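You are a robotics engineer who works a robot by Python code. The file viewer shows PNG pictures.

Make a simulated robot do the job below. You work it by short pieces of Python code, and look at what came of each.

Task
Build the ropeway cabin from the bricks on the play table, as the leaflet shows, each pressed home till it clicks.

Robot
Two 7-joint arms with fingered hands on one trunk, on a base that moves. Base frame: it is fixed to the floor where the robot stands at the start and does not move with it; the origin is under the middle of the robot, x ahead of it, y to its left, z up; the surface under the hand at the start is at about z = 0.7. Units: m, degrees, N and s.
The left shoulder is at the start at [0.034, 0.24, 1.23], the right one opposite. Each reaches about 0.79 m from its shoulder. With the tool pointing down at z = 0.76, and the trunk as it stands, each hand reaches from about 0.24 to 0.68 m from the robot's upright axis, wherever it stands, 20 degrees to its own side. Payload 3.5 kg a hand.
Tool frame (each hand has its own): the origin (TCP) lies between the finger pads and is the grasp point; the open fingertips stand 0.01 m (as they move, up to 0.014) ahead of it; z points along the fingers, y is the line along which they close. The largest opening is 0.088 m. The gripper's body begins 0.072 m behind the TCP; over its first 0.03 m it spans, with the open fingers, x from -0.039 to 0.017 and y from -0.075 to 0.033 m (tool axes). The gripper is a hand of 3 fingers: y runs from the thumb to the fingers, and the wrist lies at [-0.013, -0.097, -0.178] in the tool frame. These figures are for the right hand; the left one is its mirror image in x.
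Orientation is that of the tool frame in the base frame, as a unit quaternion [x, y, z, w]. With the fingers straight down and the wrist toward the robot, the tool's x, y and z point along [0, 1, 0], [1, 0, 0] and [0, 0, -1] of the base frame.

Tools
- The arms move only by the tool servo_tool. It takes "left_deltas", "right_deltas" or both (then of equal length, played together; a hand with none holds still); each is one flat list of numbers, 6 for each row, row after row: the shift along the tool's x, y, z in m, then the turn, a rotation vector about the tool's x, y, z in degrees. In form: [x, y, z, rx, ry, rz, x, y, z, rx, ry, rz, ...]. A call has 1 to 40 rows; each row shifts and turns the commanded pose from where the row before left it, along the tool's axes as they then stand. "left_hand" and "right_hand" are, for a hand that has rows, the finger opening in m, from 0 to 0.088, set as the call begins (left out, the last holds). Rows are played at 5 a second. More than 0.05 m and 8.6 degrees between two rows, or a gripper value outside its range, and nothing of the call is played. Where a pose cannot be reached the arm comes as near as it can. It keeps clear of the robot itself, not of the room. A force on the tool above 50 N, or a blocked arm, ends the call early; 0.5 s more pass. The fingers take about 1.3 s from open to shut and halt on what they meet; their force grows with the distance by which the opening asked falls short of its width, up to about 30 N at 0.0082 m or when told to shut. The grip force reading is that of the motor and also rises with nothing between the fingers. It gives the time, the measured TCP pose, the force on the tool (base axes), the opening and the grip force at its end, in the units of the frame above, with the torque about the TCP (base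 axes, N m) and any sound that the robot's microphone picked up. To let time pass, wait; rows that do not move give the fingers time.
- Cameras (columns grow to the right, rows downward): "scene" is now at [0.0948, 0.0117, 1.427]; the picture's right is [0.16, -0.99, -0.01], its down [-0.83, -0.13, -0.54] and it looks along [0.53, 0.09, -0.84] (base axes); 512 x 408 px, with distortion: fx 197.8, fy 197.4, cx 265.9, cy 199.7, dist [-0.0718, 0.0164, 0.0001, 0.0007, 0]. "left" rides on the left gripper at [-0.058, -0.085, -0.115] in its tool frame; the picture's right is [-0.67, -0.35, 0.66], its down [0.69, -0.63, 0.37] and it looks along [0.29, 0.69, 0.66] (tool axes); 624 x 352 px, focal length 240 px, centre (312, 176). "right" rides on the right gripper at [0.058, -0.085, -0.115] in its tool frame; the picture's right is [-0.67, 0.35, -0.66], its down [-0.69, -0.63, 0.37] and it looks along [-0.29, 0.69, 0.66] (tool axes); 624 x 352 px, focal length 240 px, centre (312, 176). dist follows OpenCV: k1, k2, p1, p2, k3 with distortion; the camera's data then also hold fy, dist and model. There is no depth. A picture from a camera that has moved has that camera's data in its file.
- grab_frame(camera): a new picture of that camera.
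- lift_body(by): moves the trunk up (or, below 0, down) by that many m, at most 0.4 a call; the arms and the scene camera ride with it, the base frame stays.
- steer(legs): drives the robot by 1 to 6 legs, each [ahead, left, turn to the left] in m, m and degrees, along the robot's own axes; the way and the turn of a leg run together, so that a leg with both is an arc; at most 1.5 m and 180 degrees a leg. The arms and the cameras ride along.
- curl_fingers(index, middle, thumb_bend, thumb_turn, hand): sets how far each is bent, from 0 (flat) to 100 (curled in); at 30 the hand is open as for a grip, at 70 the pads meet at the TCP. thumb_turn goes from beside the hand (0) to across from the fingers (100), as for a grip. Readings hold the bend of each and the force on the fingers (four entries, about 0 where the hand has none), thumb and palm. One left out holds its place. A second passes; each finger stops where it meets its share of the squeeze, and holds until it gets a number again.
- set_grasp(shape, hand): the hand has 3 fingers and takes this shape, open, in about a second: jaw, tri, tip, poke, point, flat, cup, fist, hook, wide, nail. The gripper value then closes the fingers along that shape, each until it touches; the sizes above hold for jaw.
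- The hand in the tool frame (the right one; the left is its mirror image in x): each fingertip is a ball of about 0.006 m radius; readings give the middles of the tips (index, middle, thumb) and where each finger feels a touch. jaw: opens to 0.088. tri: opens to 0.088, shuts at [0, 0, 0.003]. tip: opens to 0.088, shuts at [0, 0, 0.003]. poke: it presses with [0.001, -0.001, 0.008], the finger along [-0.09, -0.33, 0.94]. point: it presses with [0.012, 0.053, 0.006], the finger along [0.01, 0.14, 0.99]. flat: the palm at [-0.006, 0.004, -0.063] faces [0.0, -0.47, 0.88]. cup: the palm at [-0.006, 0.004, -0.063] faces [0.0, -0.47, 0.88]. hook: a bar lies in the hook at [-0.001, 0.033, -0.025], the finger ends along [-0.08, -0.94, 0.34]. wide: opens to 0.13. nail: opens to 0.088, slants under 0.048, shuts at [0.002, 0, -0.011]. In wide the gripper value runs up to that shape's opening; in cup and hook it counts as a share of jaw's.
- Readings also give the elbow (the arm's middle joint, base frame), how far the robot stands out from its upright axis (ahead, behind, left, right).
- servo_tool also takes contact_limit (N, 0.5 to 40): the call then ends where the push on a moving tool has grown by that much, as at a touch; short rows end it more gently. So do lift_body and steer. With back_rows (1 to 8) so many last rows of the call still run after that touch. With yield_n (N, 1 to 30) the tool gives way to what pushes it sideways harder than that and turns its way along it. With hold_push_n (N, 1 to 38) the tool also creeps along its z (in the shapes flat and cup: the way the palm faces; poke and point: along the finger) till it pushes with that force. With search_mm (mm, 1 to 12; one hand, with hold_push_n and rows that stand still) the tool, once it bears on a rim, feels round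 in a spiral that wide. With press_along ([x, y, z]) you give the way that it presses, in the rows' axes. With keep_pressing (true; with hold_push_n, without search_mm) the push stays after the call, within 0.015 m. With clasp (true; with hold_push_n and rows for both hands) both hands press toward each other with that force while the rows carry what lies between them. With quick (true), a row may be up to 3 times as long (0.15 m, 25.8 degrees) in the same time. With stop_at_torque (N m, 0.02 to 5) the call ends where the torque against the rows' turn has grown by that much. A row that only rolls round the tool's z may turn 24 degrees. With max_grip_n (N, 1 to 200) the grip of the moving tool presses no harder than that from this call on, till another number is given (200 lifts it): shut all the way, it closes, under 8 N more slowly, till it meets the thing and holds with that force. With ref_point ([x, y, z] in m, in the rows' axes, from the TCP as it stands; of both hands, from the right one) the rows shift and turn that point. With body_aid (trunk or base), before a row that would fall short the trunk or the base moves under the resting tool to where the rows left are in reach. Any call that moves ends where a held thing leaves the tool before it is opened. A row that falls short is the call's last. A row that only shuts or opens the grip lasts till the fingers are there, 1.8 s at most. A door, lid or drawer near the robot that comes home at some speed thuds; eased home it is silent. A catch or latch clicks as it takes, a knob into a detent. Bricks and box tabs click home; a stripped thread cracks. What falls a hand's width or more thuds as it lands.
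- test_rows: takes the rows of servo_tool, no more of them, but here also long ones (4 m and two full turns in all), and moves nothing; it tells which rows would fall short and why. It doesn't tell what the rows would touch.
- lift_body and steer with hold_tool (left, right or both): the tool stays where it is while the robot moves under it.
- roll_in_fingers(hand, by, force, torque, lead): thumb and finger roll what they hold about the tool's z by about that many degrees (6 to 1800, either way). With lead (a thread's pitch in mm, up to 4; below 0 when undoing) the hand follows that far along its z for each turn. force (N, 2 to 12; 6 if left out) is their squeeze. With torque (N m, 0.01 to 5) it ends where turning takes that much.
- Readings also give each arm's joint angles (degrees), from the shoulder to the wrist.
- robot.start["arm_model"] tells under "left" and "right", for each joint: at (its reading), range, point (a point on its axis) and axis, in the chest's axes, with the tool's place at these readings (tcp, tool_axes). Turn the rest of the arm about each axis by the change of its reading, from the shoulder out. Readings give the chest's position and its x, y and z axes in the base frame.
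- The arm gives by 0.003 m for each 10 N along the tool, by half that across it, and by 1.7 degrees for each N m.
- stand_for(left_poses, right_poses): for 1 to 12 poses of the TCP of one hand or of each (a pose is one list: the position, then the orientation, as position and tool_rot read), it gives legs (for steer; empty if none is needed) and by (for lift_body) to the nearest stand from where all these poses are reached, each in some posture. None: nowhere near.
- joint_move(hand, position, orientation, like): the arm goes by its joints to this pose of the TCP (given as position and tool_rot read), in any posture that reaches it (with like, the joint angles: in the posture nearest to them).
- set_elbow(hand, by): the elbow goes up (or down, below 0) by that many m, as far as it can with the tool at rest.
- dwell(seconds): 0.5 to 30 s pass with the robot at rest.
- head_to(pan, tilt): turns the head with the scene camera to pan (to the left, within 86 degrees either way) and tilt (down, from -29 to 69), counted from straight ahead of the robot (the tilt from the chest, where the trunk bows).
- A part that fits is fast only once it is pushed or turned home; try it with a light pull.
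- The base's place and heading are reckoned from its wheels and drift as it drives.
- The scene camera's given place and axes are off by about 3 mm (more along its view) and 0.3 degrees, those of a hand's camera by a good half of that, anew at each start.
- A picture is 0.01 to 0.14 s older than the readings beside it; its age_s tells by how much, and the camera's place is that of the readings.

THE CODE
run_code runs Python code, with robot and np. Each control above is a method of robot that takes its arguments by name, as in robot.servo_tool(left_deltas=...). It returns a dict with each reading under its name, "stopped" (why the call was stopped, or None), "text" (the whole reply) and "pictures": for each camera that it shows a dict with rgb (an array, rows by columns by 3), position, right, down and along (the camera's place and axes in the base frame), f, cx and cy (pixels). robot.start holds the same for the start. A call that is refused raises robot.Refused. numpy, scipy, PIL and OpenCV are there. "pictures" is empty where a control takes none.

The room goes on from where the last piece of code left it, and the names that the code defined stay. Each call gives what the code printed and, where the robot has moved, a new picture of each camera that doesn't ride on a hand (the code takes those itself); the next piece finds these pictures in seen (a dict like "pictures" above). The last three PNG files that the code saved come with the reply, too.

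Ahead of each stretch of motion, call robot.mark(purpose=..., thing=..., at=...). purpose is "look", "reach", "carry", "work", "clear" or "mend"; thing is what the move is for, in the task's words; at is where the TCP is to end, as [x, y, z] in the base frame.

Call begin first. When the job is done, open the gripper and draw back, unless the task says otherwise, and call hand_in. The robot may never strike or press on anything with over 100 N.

Request:
begin()

```text
The code runs in /workdir/runs/start0.
time_s: 0.0
left_position: [0.4202, 0.2036, 0.9784]
left_tool_rot: [0.707, 0.707, 0.0, -0.001]
left_ft_force: [1.2, 0.3, 0.1]
left_moment: [-0.01, -0.01, 0.04]
left_opening: 0.0876
left_gripper_force: 0.1
left_shape: jaw
left_bend: [30.0, 30.0, 30.0, 97.0]
left_finger forces: [0.0, 0.0, 0.0, 0.0, 0.0, 0.0]
left_fingertips: [[-0.0042, 0.0486, 0.0025], [0.0095, 0.0496, 0.0035], [0.0, -0.0499, 0.0008]]
left_joint angles: [17.8, -8.3, 4.8, 130.8, 41.5, -134.9, 44.5]
left_elbow: [0.1252, 0.1949, 0.947]
right_position: [0.4476, -0.1343, 0.9925]
right_tool_rot: [0.707, 0.707, -0.001, 0.0]
right_ft_force: [-0.3, 0.3, -0.3]
right_moment: [0.03, 0.0, -0.01]
right_opening: 0.0875
right_gripper_force: 0.0
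right_shape: jaw
right_bend: [30.0, 30.0, 30.0, 97.0]
right_finger forces: [0.1, 0.0, 0.1, 0.0, 0.0, 0.0]
right_fingertips: [[0.0048, 0.0486, 0.0022], [-0.009, 0.0508, 0.0025], [-0.0001, -0.0499, 0.0013]]
right_joint angles: [25.0, -4.3, -8.3, 123.1, 41.8, -137.5, 62.4]
right_elbow: [0.1633, -0.2024, 0.9612]
trunk travel left (down, up): [-0.306, 0.148]
robot x, y, heading: [0.0026, -0.0002, 0.1]
stands out: [0.511, 0.23, 0.305, 0.304]
chest position: [-0.0108, 0.0012, 1.231]
chest axes: [[0.9981, 0.0, -0.0615], [0.0, 1.0, -0.0001], [0.0615, 0.0001, 0.9981]]
head pan, tilt: [9.0, 54.0]
at 0 s; pictures: scene
```

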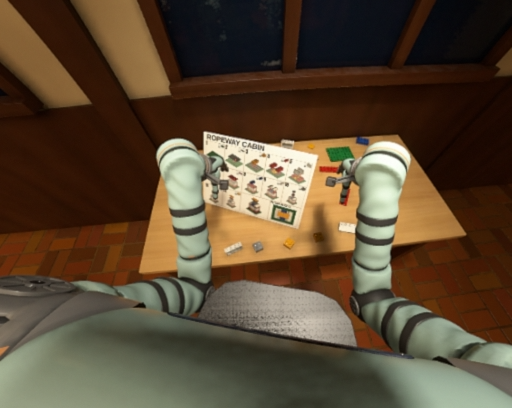

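```python
from PIL import Image
import cv2, json
print(robot.start.keys())
for c in ['scene','left','right']:
    r = robot.grab_frame(camera=c)
    print(r.keys())
    p = r['pictures'][c]
    print({k:v for k,v in p.items() if k!='rgb'})
    im=Image.fromarray(p['rgb'])
    im.resize((im.width*2,im.height*2),Image.LANCZOS).save(f'{c}0.png')
print(robot.start['arm_model'])
```

```text
dict_keys(['stopped', 'text', 'time_s', 'left_position', 'left_tool_rot', 'left_ft_force', 'left_moment', 'left_opening', 'left_gripper_force', 'left_shape', 'left_bend', 'left_finger forces', 'left_fingertips', 'left_joint angles', 'left_elbow', 'right_position', 'right_tool_rot', 'right_ft_force', 'right_moment', 'right_opening', 'right_gripper_force', 'right_shape', 'right_bend', 'right_finger forces', 'right_fingertips', 'right_joint angles', 'right_elbow', 'trunk travel left (down, up)', 'robot x, y, heading', 'stands out', 'chest position', 'chest axes', 'head pan, tilt', 'pictures', 'arm_model'])
dict_keys(['stopped', 'text', 'taken', 'pictures'])
{'position': array([0.0948, 0.0117, 1.427 ]), 'right': array([ 0.1563, -0.9877, -0.0095]), 'down': array([-0.8338, -0.1268, -0.5372]), 'along': array([ 0.5294,  0.0919, -0.8434]), 'f': 197.8, 'cx': 265.9, 'cy': 199.7, 'fy': 197.4, 'dist': array([-0.0718,  0.0164,  0.0001,  0.0007,  0.    ]), 'model': 'radial', 'age_s': 0.126}
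dict_keys(['stopped', 'text', 'taken', 'pictures'])
{'position': array([0.3364, 0.1466, 1.0934]), 'right': array([-0.3497, -0.6692, -0.6557]), 'down': array([-0.6302,  0.6859, -0.364 ]), 'along': array([ 0.6933,  0.2859, -0.6615]), 'f': 240.3, 'cx': 312.0, 'cy': 176.0, 'age_s': 0.13}
dict_keys(['stopped', 'text', 'taken', 'pictures'])
{'position': array([ 0.3625, -0.0767,  1.1088]), 'right': array([ 0.3494, -0.6693,  0.6557]), 'down': array([-0.6304, -0.6856, -0.364 ]), 'along': array([ 0.6932, -0.2862, -0.6615]), 'f': 240.3, 'cx': 312.0, 'cy': 176.0, 'age_s': 0.111}
{'left': {'at': [17.82, -8.31, 4.81, 130.81, 41.51, -134.89, 44.49], 'range': [[-66.0, 170.0], [-23.0, 147.0], [-147.0, 147.0], [2.0, 144.0], [-164.0, 164.0], [-164.0, 164.0], [-172.0, 172.0]], 'point': [[0.0377, 0.1729, 0.0011], [0.0438, 0.24, 0.002], [0.0689, 0.2258, -0.0836], [0.1552, 0.1924, -0.2752], [0.2291, 0.1977, -0.2143], [0.335, 0.2166, -0.0523], [0.3707, 0.2166, -0.0941]], 'axis': [[0.0005, -0.9553, -0.2956], [0.9515, -0.0904, 0.294], [-0.2779, 0.1571, 0.9477], [-0.0516, -0.9876, 0.1486], [-0.5443, -0.0969, -0.8332], [-0.7862, -0.6177, -0.0148], [-0.6503, -0.0002, 0.7597]], 'slides': [False, False, False, False, False, False, False], 'tcp': [0.4427, 0.2039, -0.2238], 'tool_axes': [[0.0, 1.0, 0.0002], [0.9981, 0.0, 0.0621], [0.0621, 0.0002, -0.9981]]}, 'right': {'at': [25.04, -4.26, -8.35, 123.06, 41.78, -137.55, 62.4], 'range': [[-66.0, 170.0], [-23.0, 147.0], [-147.0, 147.0], [2.0, 144.0], [-164.0, 164.0], [-164.0, 164.0], [-172.0, 172.0]], 'point': [[0.0377, -0.1732, 0.0011], [0.0461, -0.24, 0.0029], [0.0819, -0.2309, -0.0796], [0.1904, -0.2021, -0.2603], [0.261, -0.18, -0.1991], [0.3613, -0.1471, -0.0359], [0.397, -0.1472, -0.0777]], 'axis': [[-0.0005, -0.9554, 0.2954], [-0.9053, -0.125, -0.4059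], [0.3955, 0.1002, -0.913], [0.2846, -0.9585, 0.0181], [0.516, 0.1691, 0.8397], [0.908, -0.4018, 0.1186], [0.6498, -0.0006, -0.7601]], 'slides': [False, False, False, False, False, False, False], 'tcp': [0.4689, -0.1346, -0.2074], 'tool_axes': [[0.0007, 1.0, -0.0003], [0.9981, -0.0006, 0.0615], [0.0615, -0.0003, -0.9981]]}}
at 0 s; pictures: scene0.png, left0.png, right0.png
```

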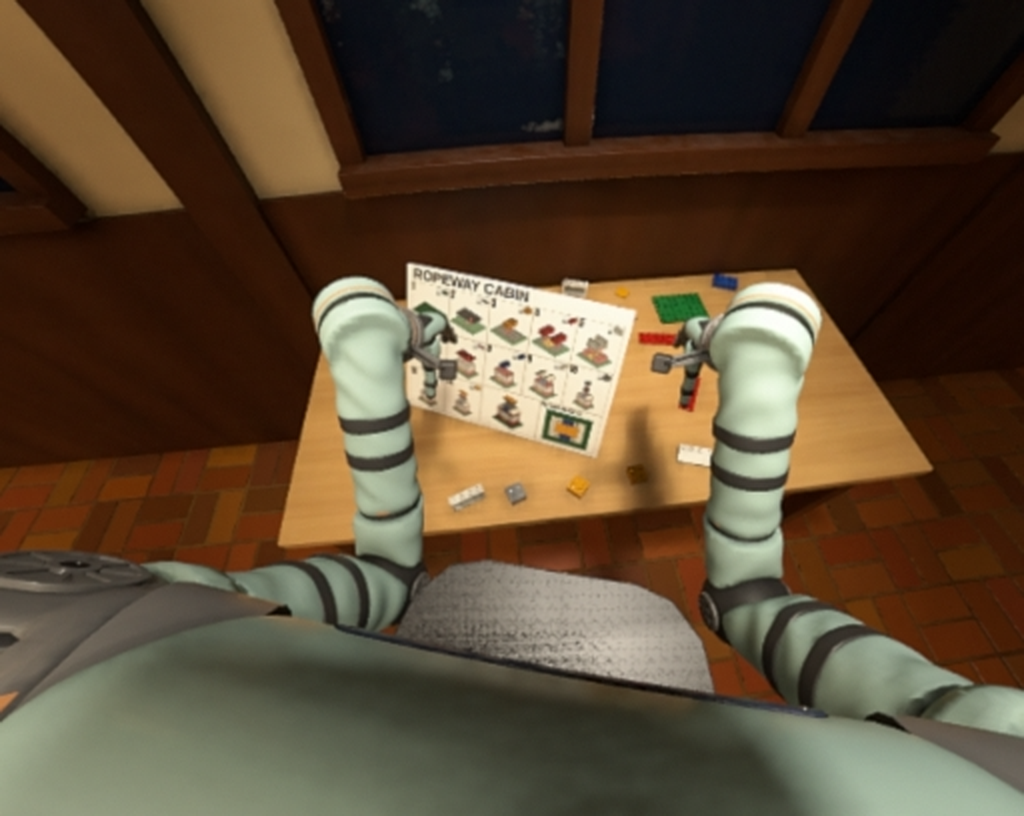

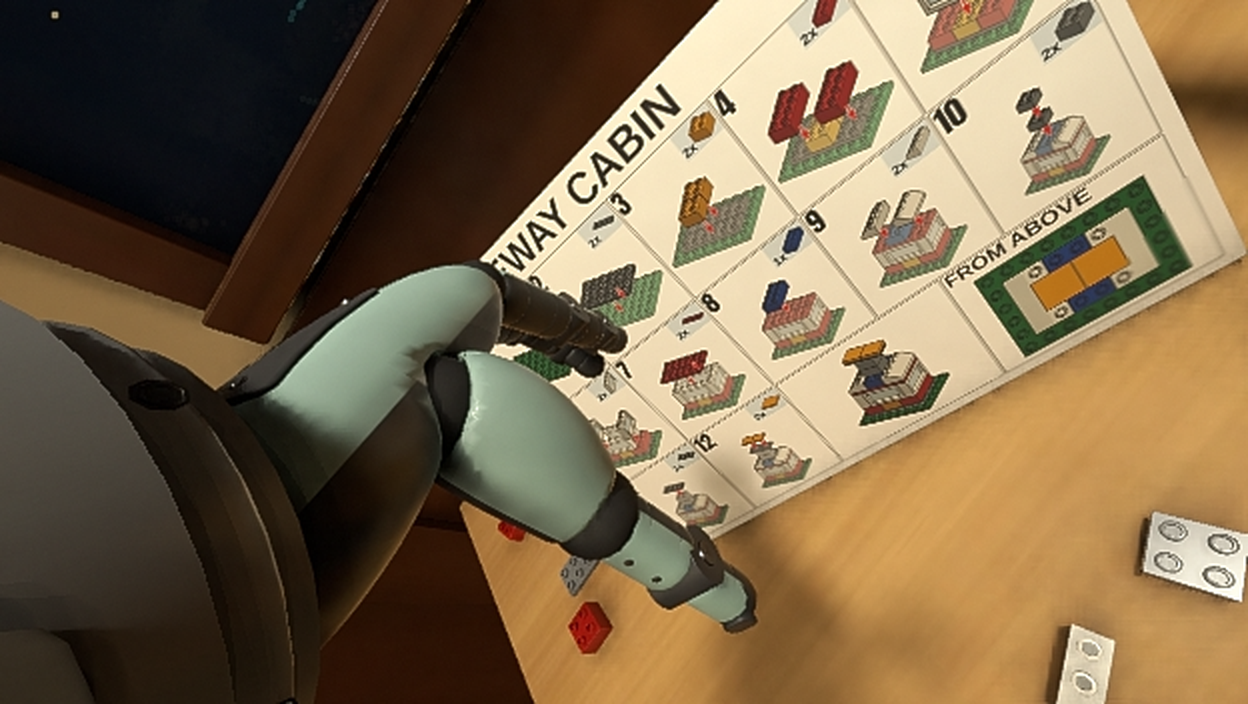

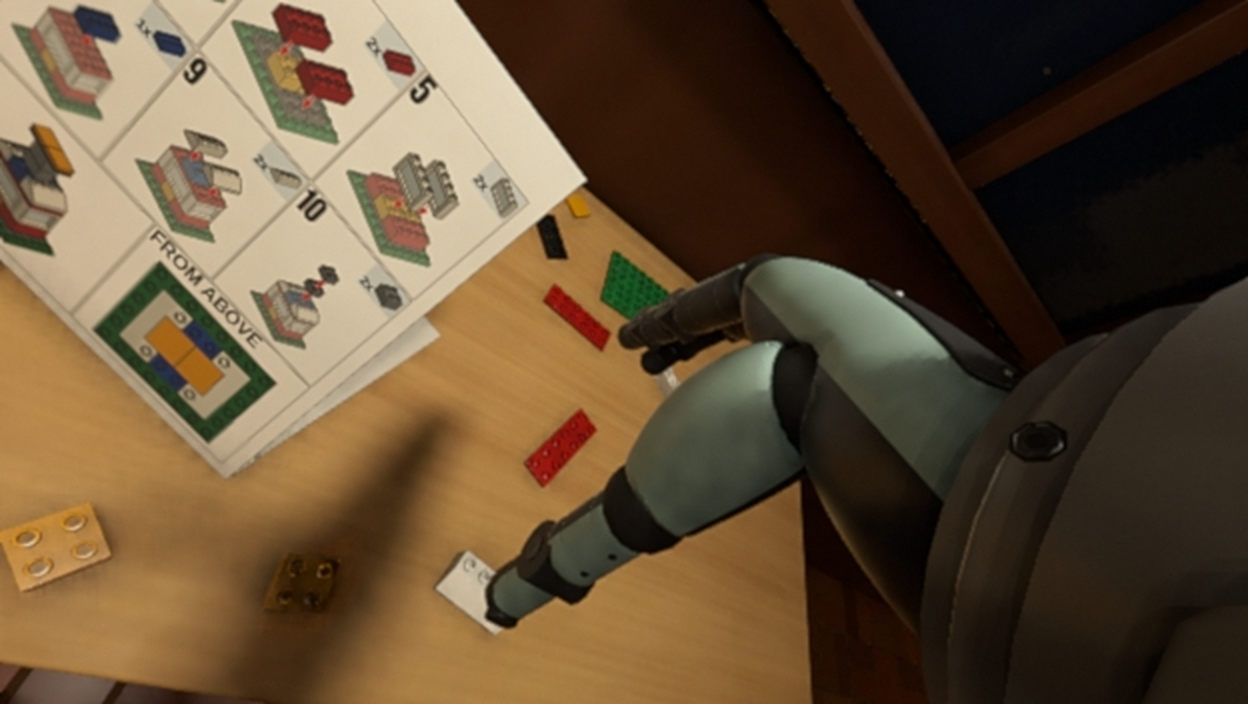

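```python
from scipy.spatial.transform import Rotation as R
def grab(c):
    return robot.grab_frame(camera=c)['pictures'][c]
P0={c:grab(c) for c in ['scene','left','right']}
def save(a,name,s=1,crop=None):
    if isinstance(a,dict): a=a['rgb']
    im=Image.fromarray(np.ascontiguousarray(a))
    if crop: im=im.crop(crop)
    if s!=1: im=im.resize((int(im.width*s),int(im.height*s)),Image.BICUBIC)
    im.save(name)
def ray(p,u,v):
    if 'dist' in p and p['dist'] is not None:
        K=np.array([[p['f'],0,p['cx']],[0,p.get('fy',p['f']),p['cy']],[0,0,1]])
        x,y=cv2.undistortPointsIter(np.array([[[u,v]]],float),K,np.array(p['dist'],float),None,None,(3,100,1e-9))[0,0]
    else:
        x,y=(u-p['cx'])/p['f'],(v-p['cy'])/p['f']
    d=x*np.array(p['right'])+y*np.array(p['down'])+np.array(p['along'])
    return d/np.linalg.norm(d)
def hit(p,u,v,z):
    d=ray(p,u,v); o=np.array(p['position'])
    return o+d*(z-o[2])/d[2]
def proj(p,X):
    X=np.atleast_2d(np.array(X,float))-np.array(p['position'])
    c=np.stack([X@np.array(p['right']),X@np.array(p['down']),X@np.array(p['along'])],1)
    x=c[:,0]/c[:,2]; y=c[:,1]/c[:,2]
    if 'dist' in p and p['dist'] is not None:
        k1,k2,p1,p2,k3=p['dist']; r2=x*x+y*y; f=1+k1*r2+k2*r2*r2+k3*r2**3
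        x,y=x*f+2*p1*x*y+p2*(r2+2*x*x), y*f+p1*(r2+2*y*y)+2*p2*x*y
    return np.stack([p['f']*x+p['cx'],p.get('fy',p['f'])*y+p['cy']],1)
def tri(obs):
    A=np.zeros((3,3));b=np.zeros(3)
    for p,u,v in obs:
        d=ray(p,u,v);M=np.eye(3)-np.outer(d,d);A+=M;b+=M@np.array(p['position'])
    X=np.linalg.solve(A,b)
    return X,[np.round(proj(p,X)[0]-[u,v],1) for p,u,v in obs]
save(P0['scene'],'a.png',4,(125,110,480,290))
save(P0['left'],'b.png',4,(230,0,624,290))
save(P0['right'],'c.png',4,(0,0,360,330))
```

```text
at 0 s; pictures: a.png, b.png, c.png
```

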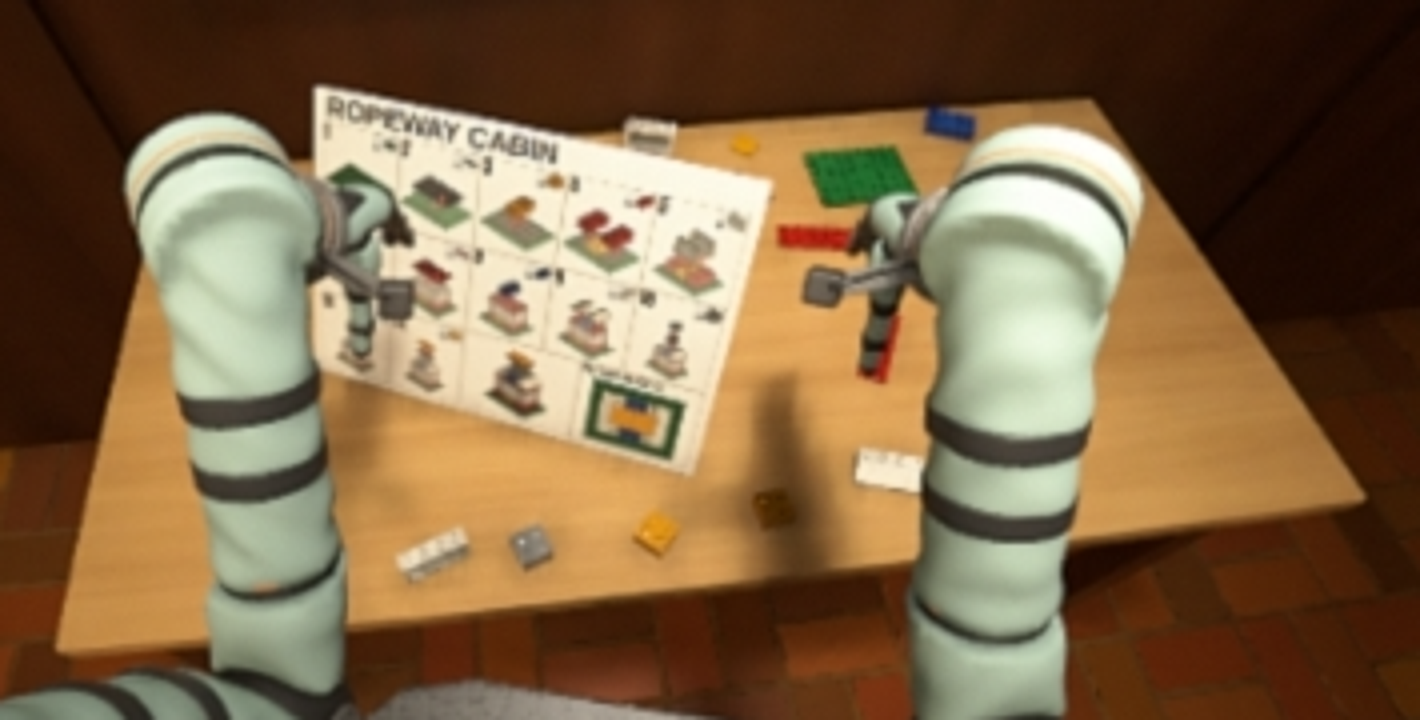

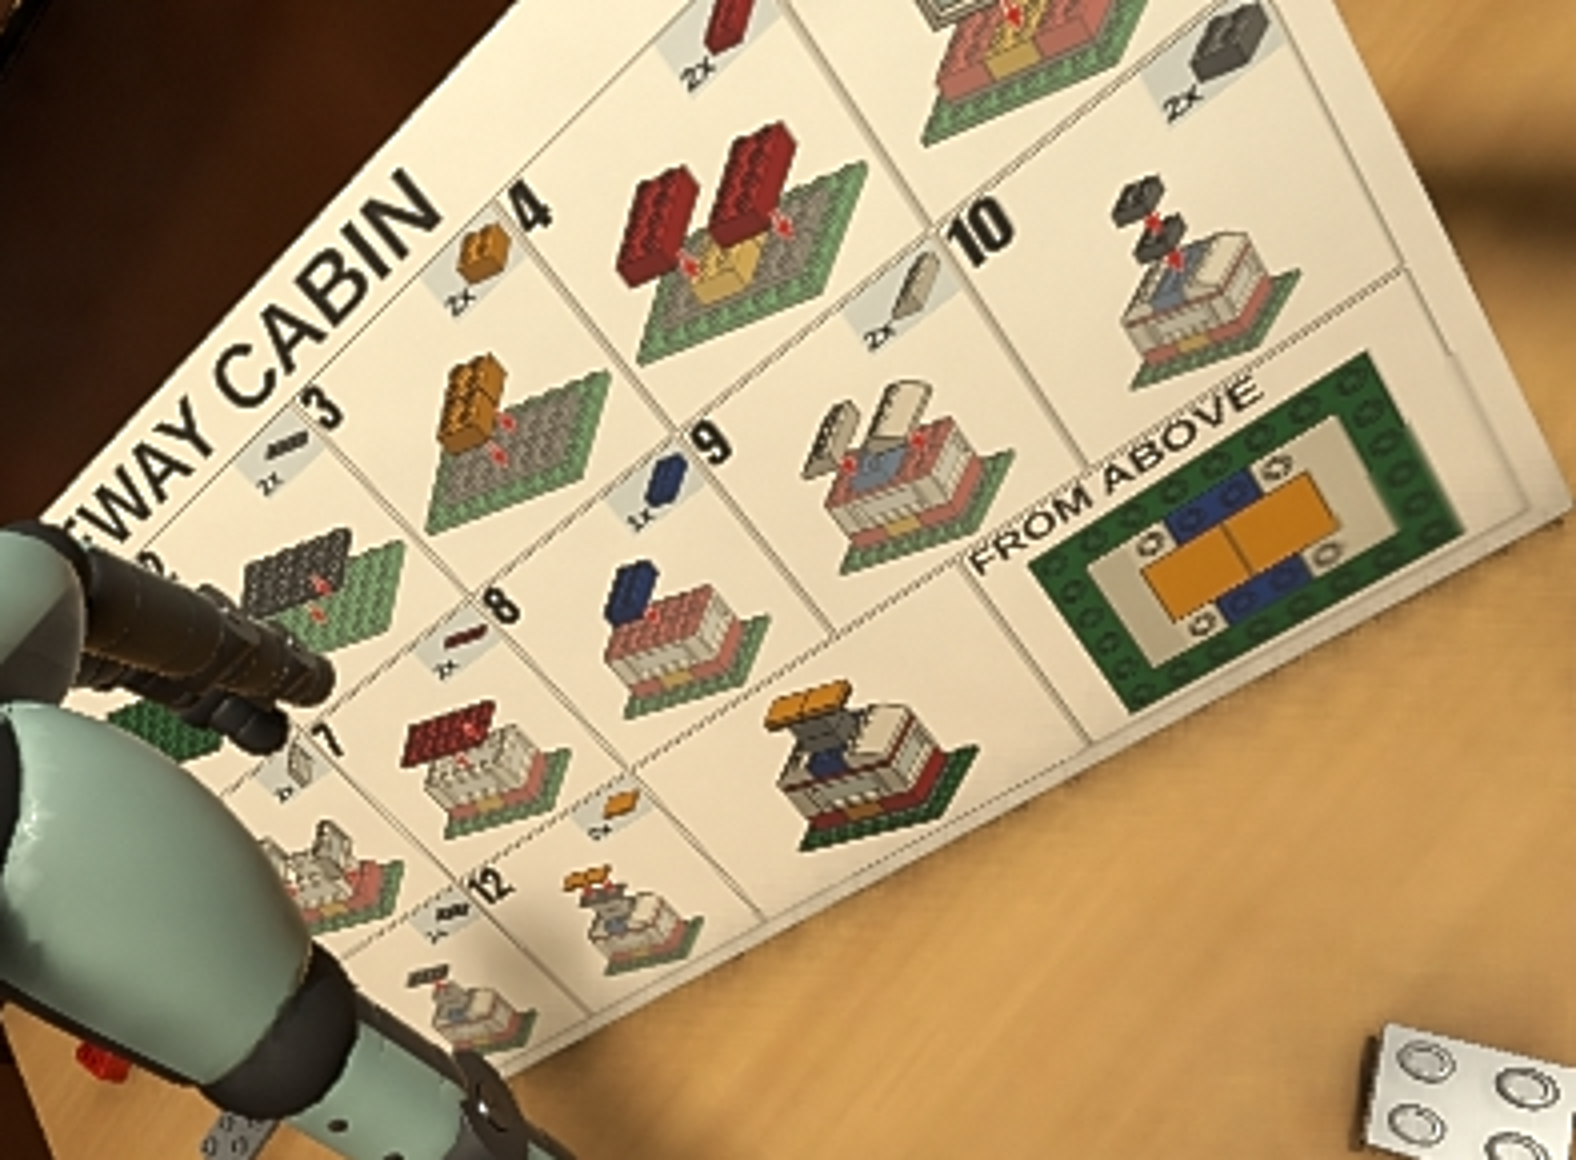

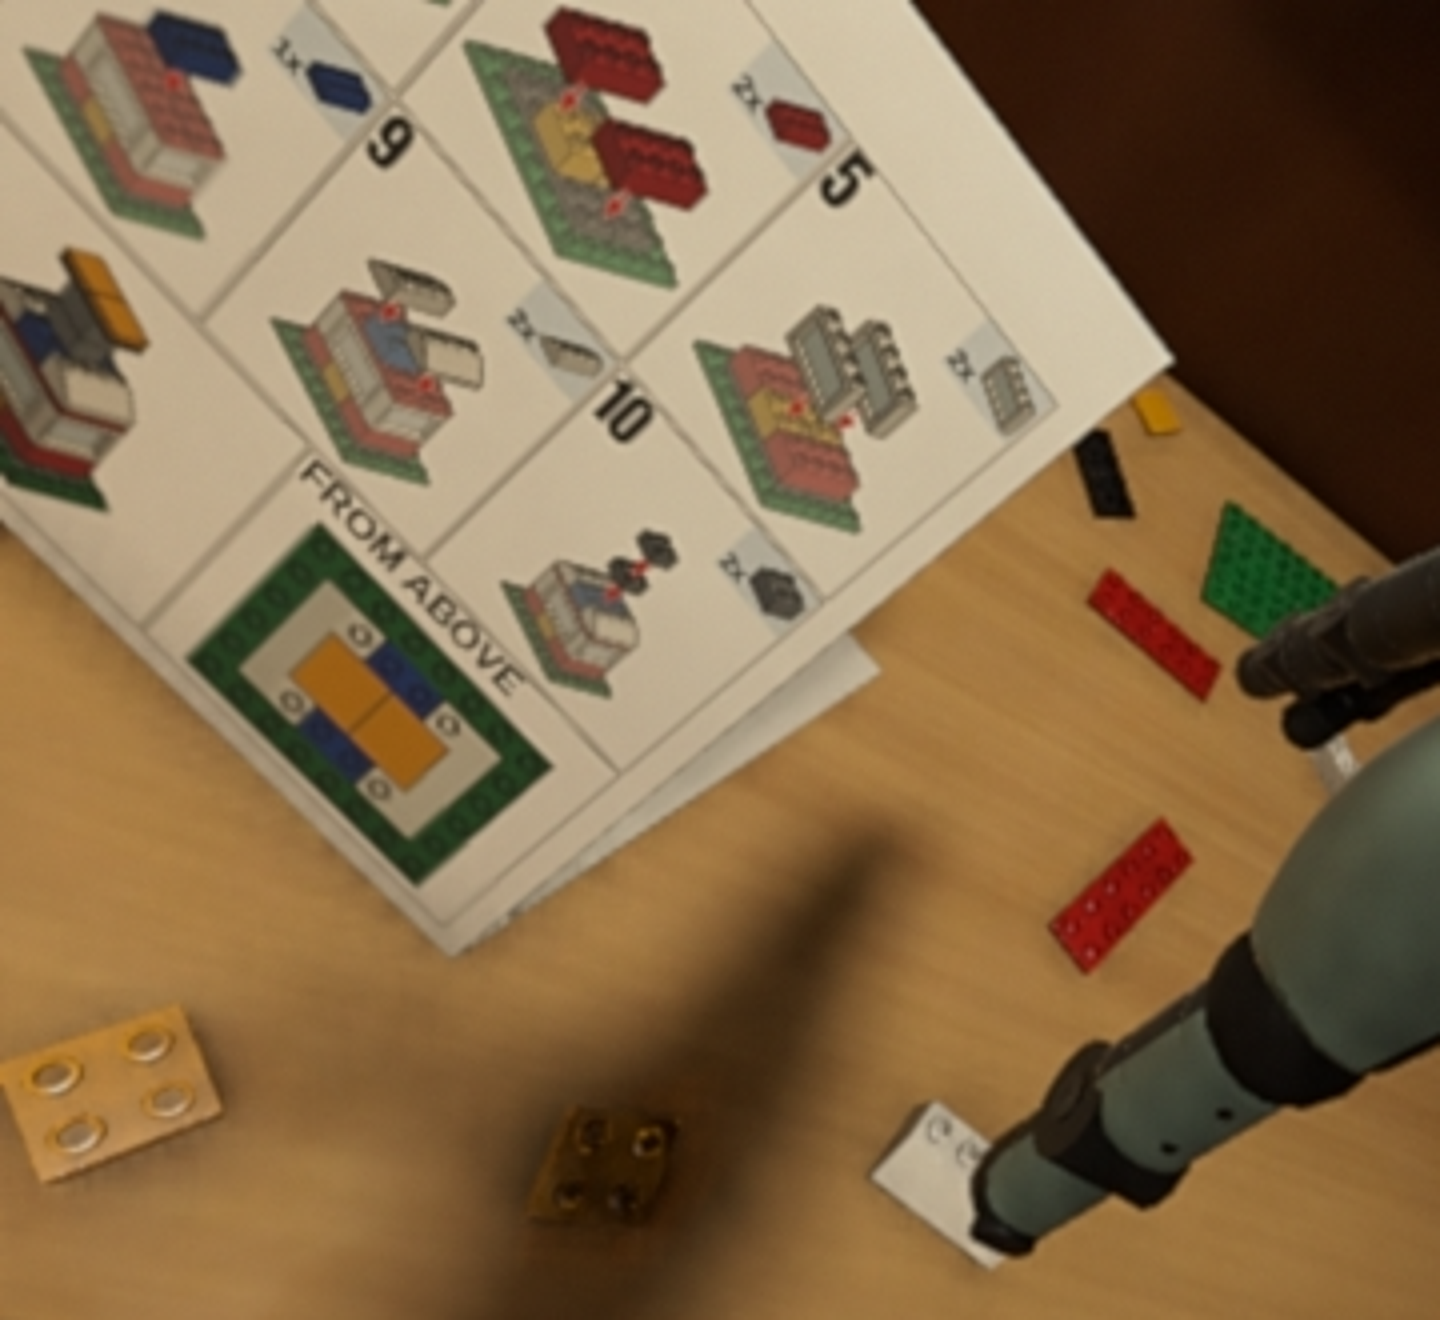

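```python
S,L,Rr=P0['scene'],P0['left'],P0['right']
def s4(u,v): return (125+u/4-0.5,110+v/4-0.5)
def l4(u,v): return (230+u/4-0.5,v/4-0.5)
def r4(u,v): return (u/4-0.5,v/4-0.5)
print('BR',tri([(S,*s4(692,475)),(Rr,*r4(452,957)),(L,*l4(1578,510))]))
print('TR',tri([(S,*s4(773,181)),(Rr,*r4(1176,360))]))
print('fa1',tri([(L,*l4(1028,565)),(Rr,*r4(320,521))]))
print('fa2',tri([(L,*l4(1368,349)),(Rr,*r4(553,766))]))
print('fa3',tri([(L,*l4(1465,530)),(Rr,*r4(416,886))]))
print('fa4',tri([(L,*l4(1130,716)),(Rr,*r4(187,658))]))
print('g9',tri([(L,*l4(680,430)),(Rr,*r4(392,100))]))
print('g10',tri([(L,*l4(932,228)),(Rr,*r4(620,365))]))
for n,uv in dict(tl=(57,652),tr=(1366,497),fr=(1092,99),g1=(804,151),g2=(895,146),g3=(821,207),blue=(950,122),win=(650,135),tile=(745,145),red1=(815,238),red2=(880,350),slope=(890,470),y1=(773,507),y2=(656,533),grey=(531,546),win2=(432,553)).items():
    print(n,hit(S,*s4(*uv),0.7).round(3))
def ortho(p,x0,x1,y0,y1,z,res=0.001):
    xs=np.arange(x1,x0,-res); ys=np.arange(y1,y0,-res)
    X,Y=np.meshgrid(xs,ys,indexing='ij')
    W=np.stack([X.ravel(),Y.ravel(),np.full(X.size,z)],1)
    uv=proj(p,W)
    bad=((W-p['position'])@np.array(p['along']))<0.01
    uv[bad]=-100
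    uv=uv.reshape(*X.shape,2).astype(np.float32)
    return cv2.remap(p['rgb'],uv[...,0],uv[...,1],cv2.INTER_CUBIC)
save(ortho(S,0.2,1.05,-0.8,0.7,0.7),'a.png')
```

```text
BR (array([ 0.43659959, -0.05134426,  0.70102581]), [array([-0.9, -0.3]), array([1.6, 1.8]), array([ 0.9, -0.5])])
TR (array([ 0.57170584, -0.07491475,  0.97372913]), [array([-0.4,  0.2]), array([1.4, 0.2])])
fa1 (array([0.49279583, 0.05805207, 0.7741024 ]), [array([0.2, 0.1]), array([ 0.1, -0.1])])
fa2 (array([ 0.47792839, -0.03168458,  0.77513399]), [array([0.2, 0.1]), array([ 0.1, -0.1])])
fa3 (array([ 0.44485561, -0.02653697,  0.71709666]), [array([0.4, 0.1]), array([ 0.2, -0.2])])
fa4 (array([0.46009091, 0.06400785, 0.71447597]), [array([0.1, 0.1]), array([ 0.1, -0.1])])
g9 (array([0.55019446, 0.10212153, 0.86467901]), [array([0.5, 0.3]), array([ 0.4, -0.5])])
g10 (array([0.53862478, 0.02441381, 0.86359593]), [array([0.6, 0.3]), array([ 0.4, -0.5])])
tl [0.168 0.502 0.7  ]
tr [ 0.511 -0.747  0.7  ]
fr [ 1.105 -0.585  0.7  ]
g1 [ 0.924 -0.169  0.7  ]
g2 [ 0.954 -0.291  0.7  ]
g3 [ 0.825 -0.189  0.7  ]
blue [ 1.017 -0.371  0.7  ]
win [0.923 0.035 0.7  ]
tile [ 0.923 -0.091  0.7  ]
red1 [ 0.772 -0.181  0.7  ]
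red2 [ 0.617 -0.251  0.7  ]
slope [ 0.471 -0.253  0.7  ]
y1 [ 0.414 -0.136  0.7  ]
y2 [ 0.37  -0.025  0.7  ]
grey [0.339 0.091 0.7  ]
win2 [0.318 0.183 0.7  ]
at 0 s; pictures: a.png
```

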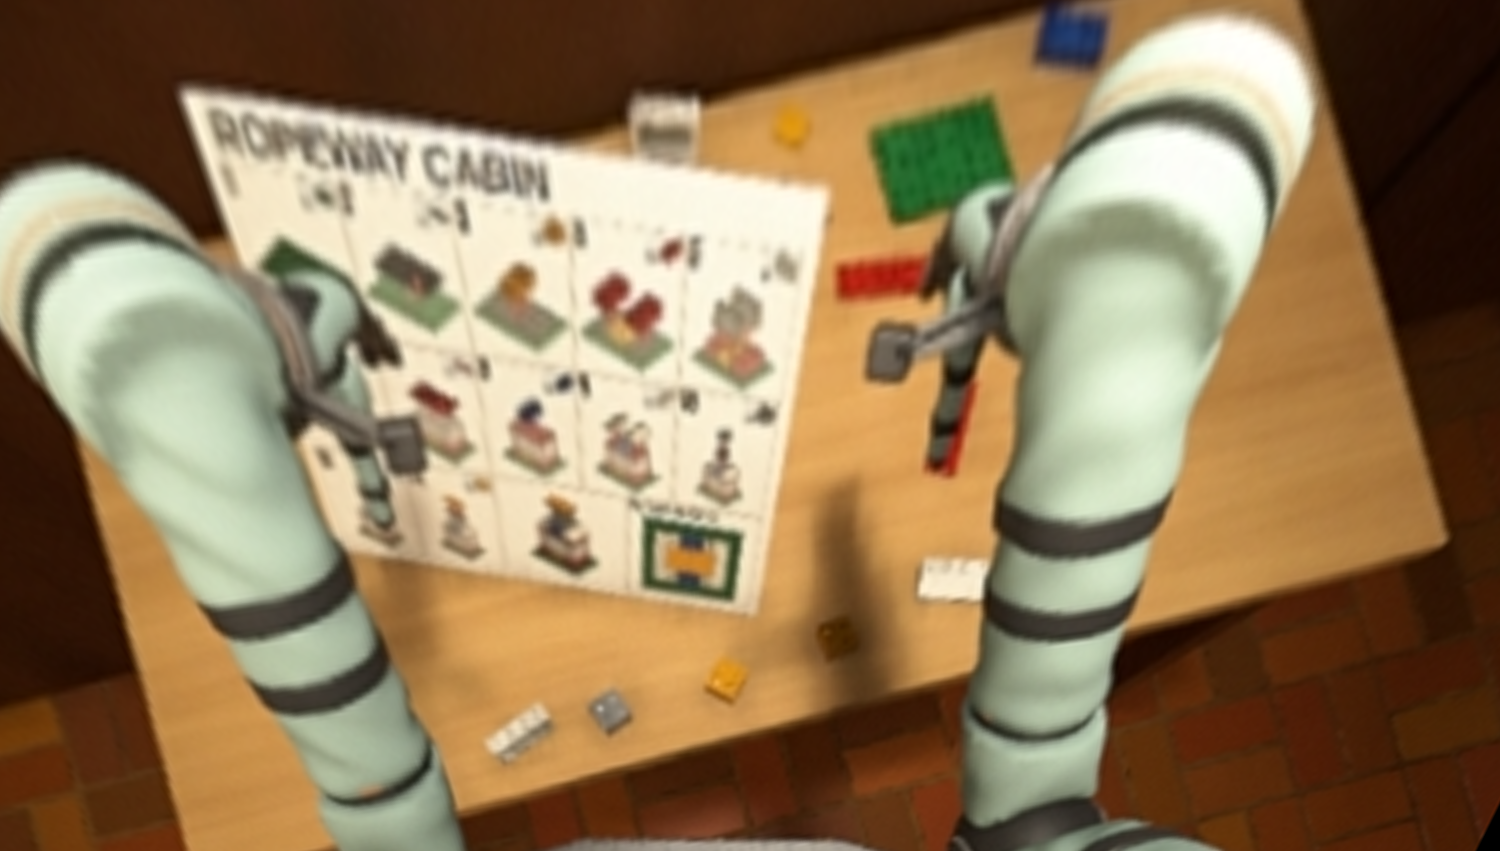

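```python
pts=np.array([[0.49279583, 0.05805207, 0.7741024 ],[ 0.47792839, -0.03168458,  0.77513399],[ 0.44485561, -0.02653697,  0.71709666],[0.46009091, 0.06400785, 0.71447597],[0.55019446, 0.10212153, 0.86467901],[0.53862478, 0.02441381, 0.86359593]])
c=pts.mean(0); n=np.linalg.svd(pts-c)[2][2]
if n[0]>0:n=-n
ex=np.cross([0,0,1],n); ex/=np.linalg.norm(ex); ey=np.cross(n,ex)
print(c,n,ex,ey)
LF=dict(c=c,n=n,ex=ex,ey=ey)
def leaf(p,a0=-0.36,a1=0.11,b0=-0.11,b1=0.23,res=0.0003):
    A,B=np.meshgrid(np.arange(a0,a1,res),np.arange(b1,b0,-res))
    W=LF['c']+A.ravel()[:,None]*LF['ex']+B.ravel()[:,None]*LF['ey']
    uv=proj(p,W).reshape(*A.shape,2).astype(np.float32)
    return cv2.remap(p['rgb'],uv[...,0],uv[...,1],cv2.INTER_LANCZOS4)
def avg(c,n=6):
    ps=[grab(c) for i in range(n)]
    p=dict(ps[-1]); p['rgb']=np.mean([q['rgb'].astype(float) for q in ps],0).round().astype(np.uint8)
    print(np.abs(ps[0]['rgb'].astype(float)-ps[1]['rgb']).mean())
    return p
L=avg('left');Rr=avg('right');S=avg('scene')
save(leaf(L),'a.png');save(leaf(Rr),'b.png');save(leaf(S),'c.png')
```

```text
[0.49408166 0.03172895 0.78484733] [-0.86006104  0.14412241  0.48941162] [-0.16526797 -0.9862487   0.        ] [ 0.48268158 -0.08088407  0.8720529 ]
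2.856063641219891
6.605587121212121
0.7978531581903595
at 0 s; pictures: a.png, b.png, c.png
```

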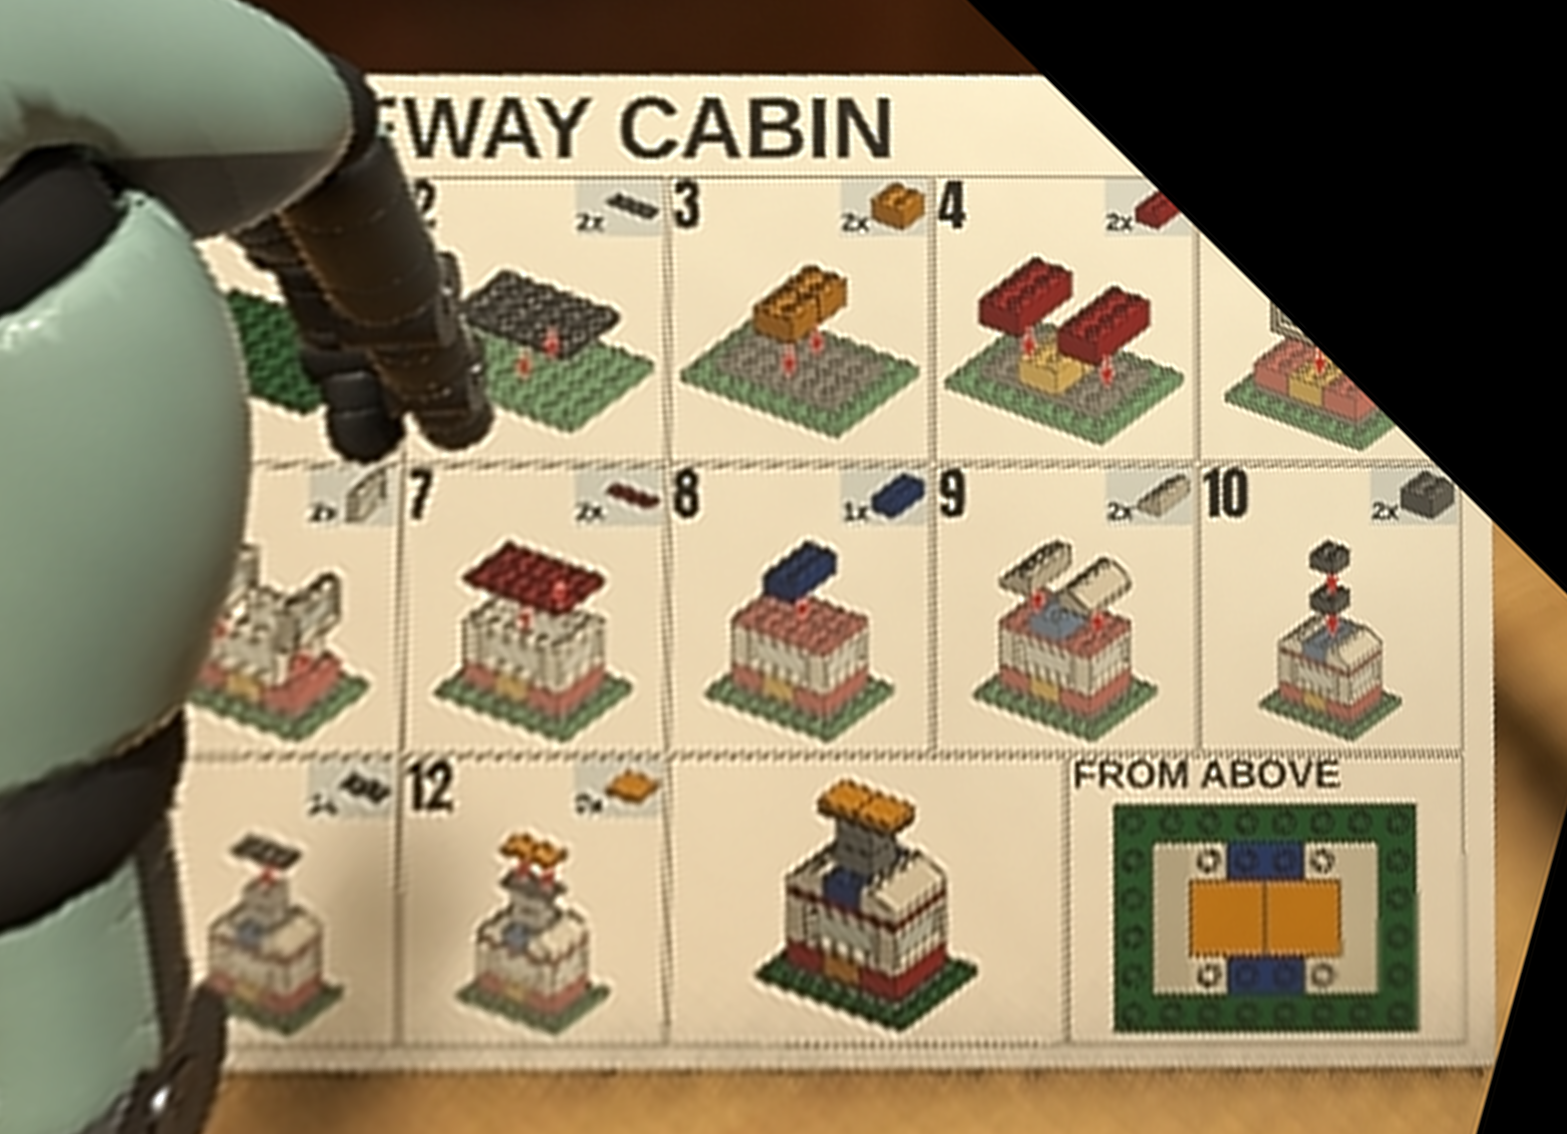

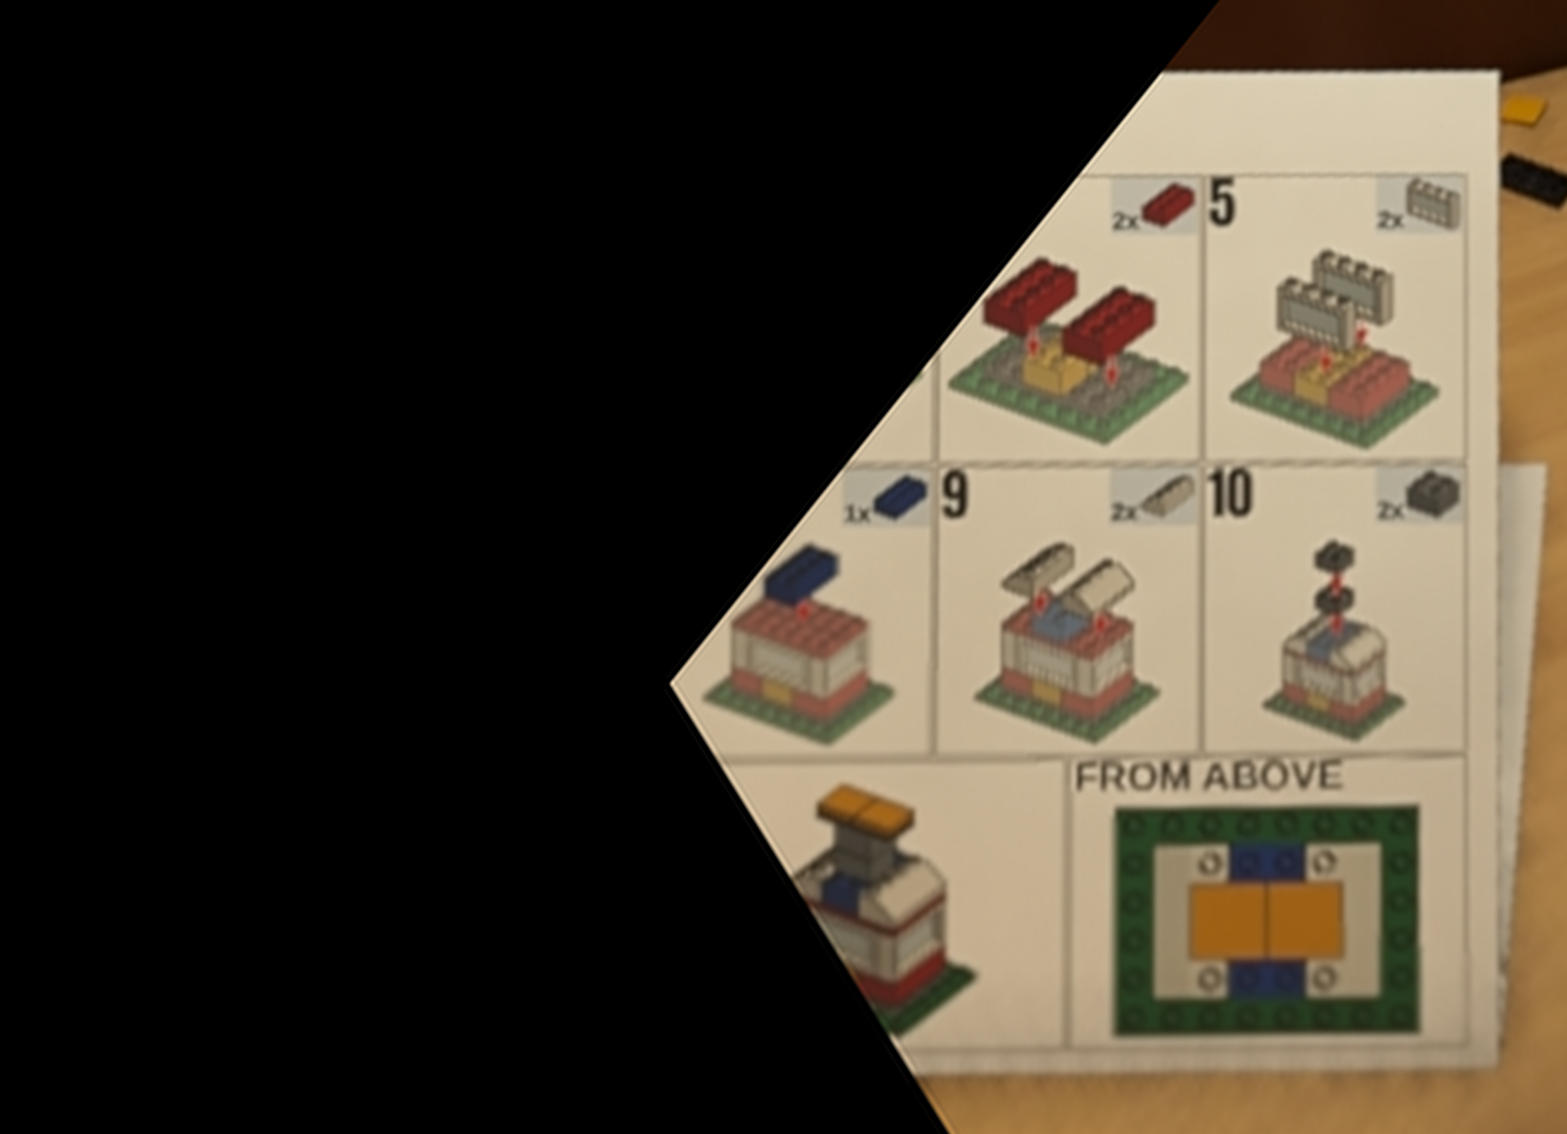

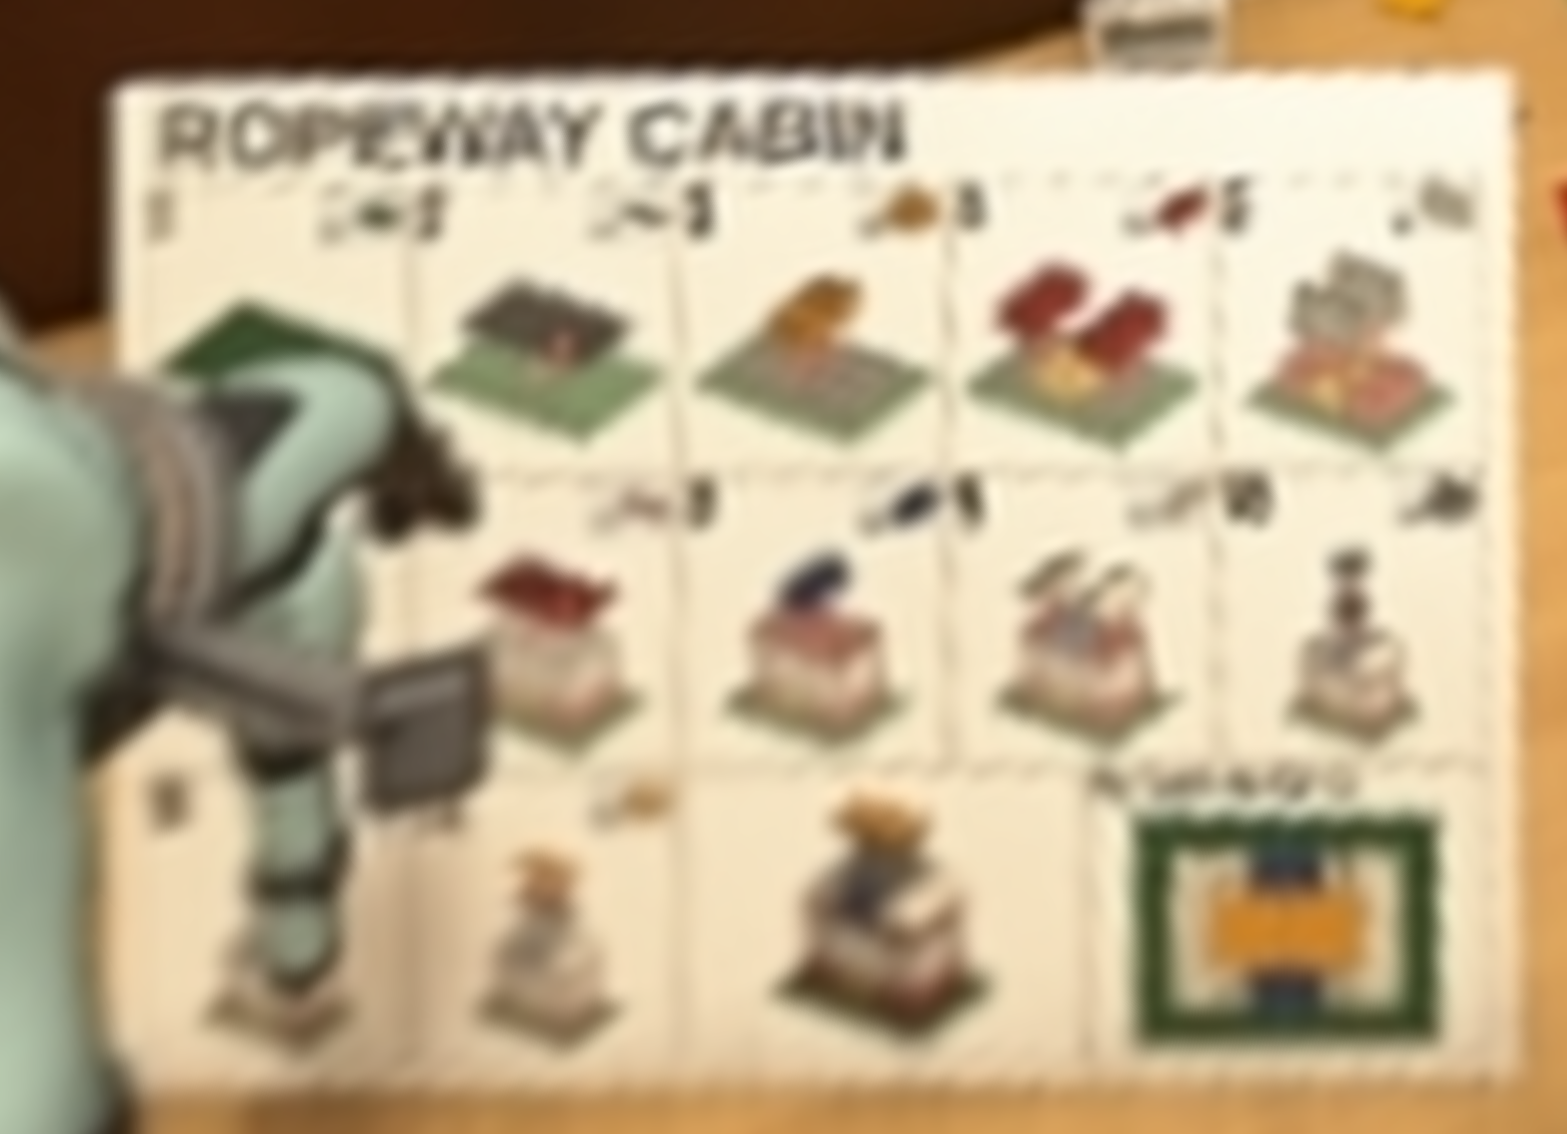

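```python
def Rdown(yaw,tilt=0):
    # yaw: heading of tool y (thumb->fingers), deg
    y=np.array([np.cos(np.radians(yaw)),np.sin(np.radians(yaw)),0]); z=np.array([0,0,-1.]); x=np.cross(y,z)
    M=np.stack([x,y,z],1)
    return M@R.from_euler('x',tilt,degrees=True).as_matrix()
def pose(p,yaw,tilt=0): return list(map(float,p))+list(map(float,R.from_matrix(Rdown(yaw,tilt)).as_quat()))
for name,ps in dict(plate=[pose([0.89,-0.24,0.72],15)],plate90=[pose([0.89,-0.24,0.72],15),pose([0.89,-0.24,0.72],105),pose([0.89,-0.24,0.88],15)],blue=[pose([1.0,-0.365,0.71],0)],win=[pose([0.9,0.035,0.72],0)]).items():
    for h in ['right','left']:
        try:
            r=robot.stand_for(**{h+'_poses':ps}); print(name,h,r['text'])
        except Exception as e: print(name,h,e)
for z in [0.2,0.3,0.5,0.7,0.9]: print(z,hit(S,240,281,z).round(3),hit(S,205,312,z).round(3),hit(S,350,325,z).round(3))
print(robot.start['text'])
```

```text
plate right legs: [[0.15, 0.0, 0.0], [0.0, 0.0, 15.0]]
by: -0.3
plate left legs: [[0.15, -0.3, 0.0], [0.0, 0.0, -15.0]]
by: -0.3
plate90 right legs: [[0.225, -0.3, 0.0], [0.0, 0.0, 15.0]]
by: -0.3
plate90 left legs: [[0.225, -0.525, 0.0], [0.0, 0.0, -15.0]]
by: -0.3
blue right legs: [[0.225, -0.3, 0.0], [0.0, 0.0, 15.0]]
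by: -0.3
blue left legs: [[0.225, -0.525, 0.0], [0.0, 0.0, -15.0]]
by: -0.3
win right legs: [[0.075, 0.075, 0.0], [0.0, 0.0, 30.0]]
by: -0.3
win left legs: [[0.075, -0.075, 0.0], [0.0, 0.0, -30.0]]
by: -0.3
0.2 [0.28  0.208 0.2  ] [0.086 0.363 0.2  ] [ 0.144 -0.425  0.2  ]
0.3 [0.265 0.192 0.3  ] [0.086 0.335 0.3  ] [ 0.14  -0.389  0.3  ]
0.5 [0.234 0.16  0.5  ] [0.088 0.277 0.5  ] [ 0.132 -0.318  0.5  ]
0.7 [0.204 0.128 0.7  ] [0.089 0.22  0.7  ] [ 0.124 -0.247  0.7  ]
0.9 [0.174 0.096 0.9  ] [0.091 0.163 0.9  ] [ 0.116 -0.176  0.9  ]
time_s: 0.0
left_position: [0.4202, 0.2036, 0.9784]
left_tool_rot: [0.707, 0.707, 0.0, -0.001]
left_ft_force: [1.2, 0.3, 0.1]
left_moment: [-0.01, -0.01, 0.04]
left_opening: 0.0876
left_gripper_force: 0.1
left_shape: jaw
left_bend: [30.0, 30.0, 30.0, 97.0]
left_finger forces: [0.0, 0.0, 0.0, 0.0, 0.0, 0.0]
left_fingertips: [[-0.0042, 0.0486, 0.0025], [0.0095, 0.0496, 0.0035], [0.0, -0.0499, 0.0008]]
left_joint angles: [17.8, -8.3, 4.8, 130.8, 41.5, -134.9, 44.5]
left_elbow: [0.1252, 0.1949, 0.947]
right_position: [0.4476, -0.1343, 0.9925]
right_tool_rot: [0.707, 0.707, -0.001, 0.0]
right_ft_force: [-0.3, 0.3, -0.3]
right_moment: [0.03, 0.0, -0.01]
right_opening: 0.0875
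right_gripper_force: 0.0
right_shape: jaw
right_bend: [30.0, 30.0, 30.0, 97.0]
right_finger forces: [0.1, 0.0, 0.1, 0.0, 0.0, 0.0]
right_fingertips: [[0.0048, 0.0486, 0.0022], [-0.009, 0.0508, 0.0025], [-0.0001, -0.0499, 0.0013]]
right_joint angles: [25.0, -4.3, -8.3, 123.1, 41.8, -137.5, 62.4]
right_elbow: [0.1633, -0.2024, 0.9612]
trunk travel left (down, up): [-0.306, 0.148]
robot x, y, heading: [0.0026, -0.0002, 0.1]
stands out: [0.511, 0.23, 0.305, 0.304]
chest position: [-0.0108, 0.0012, 1.231]
chest axes: [[0.9981, 0.0, -0.0615], [0.0, 1.0, -0.0001], [0.0615, 0.0001, 0.9981]]
head pan, tilt: [9.0, 54.0]
at 0 s; pictures: scene
```

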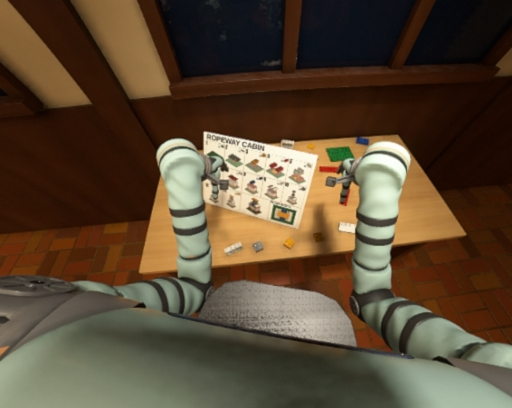

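```python
save(ortho(L,0.15,0.95,-0.1,0.8,0.715,0.0007),'a.png')
save(ortho(Rr,0.3,1.15,-0.8,0.1,0.712,0.0007),'b.png')
save(L,'c.png',8,(220,240,340,352))
```

```text
at 0 s; pictures: a.png, b.png, c.png
```

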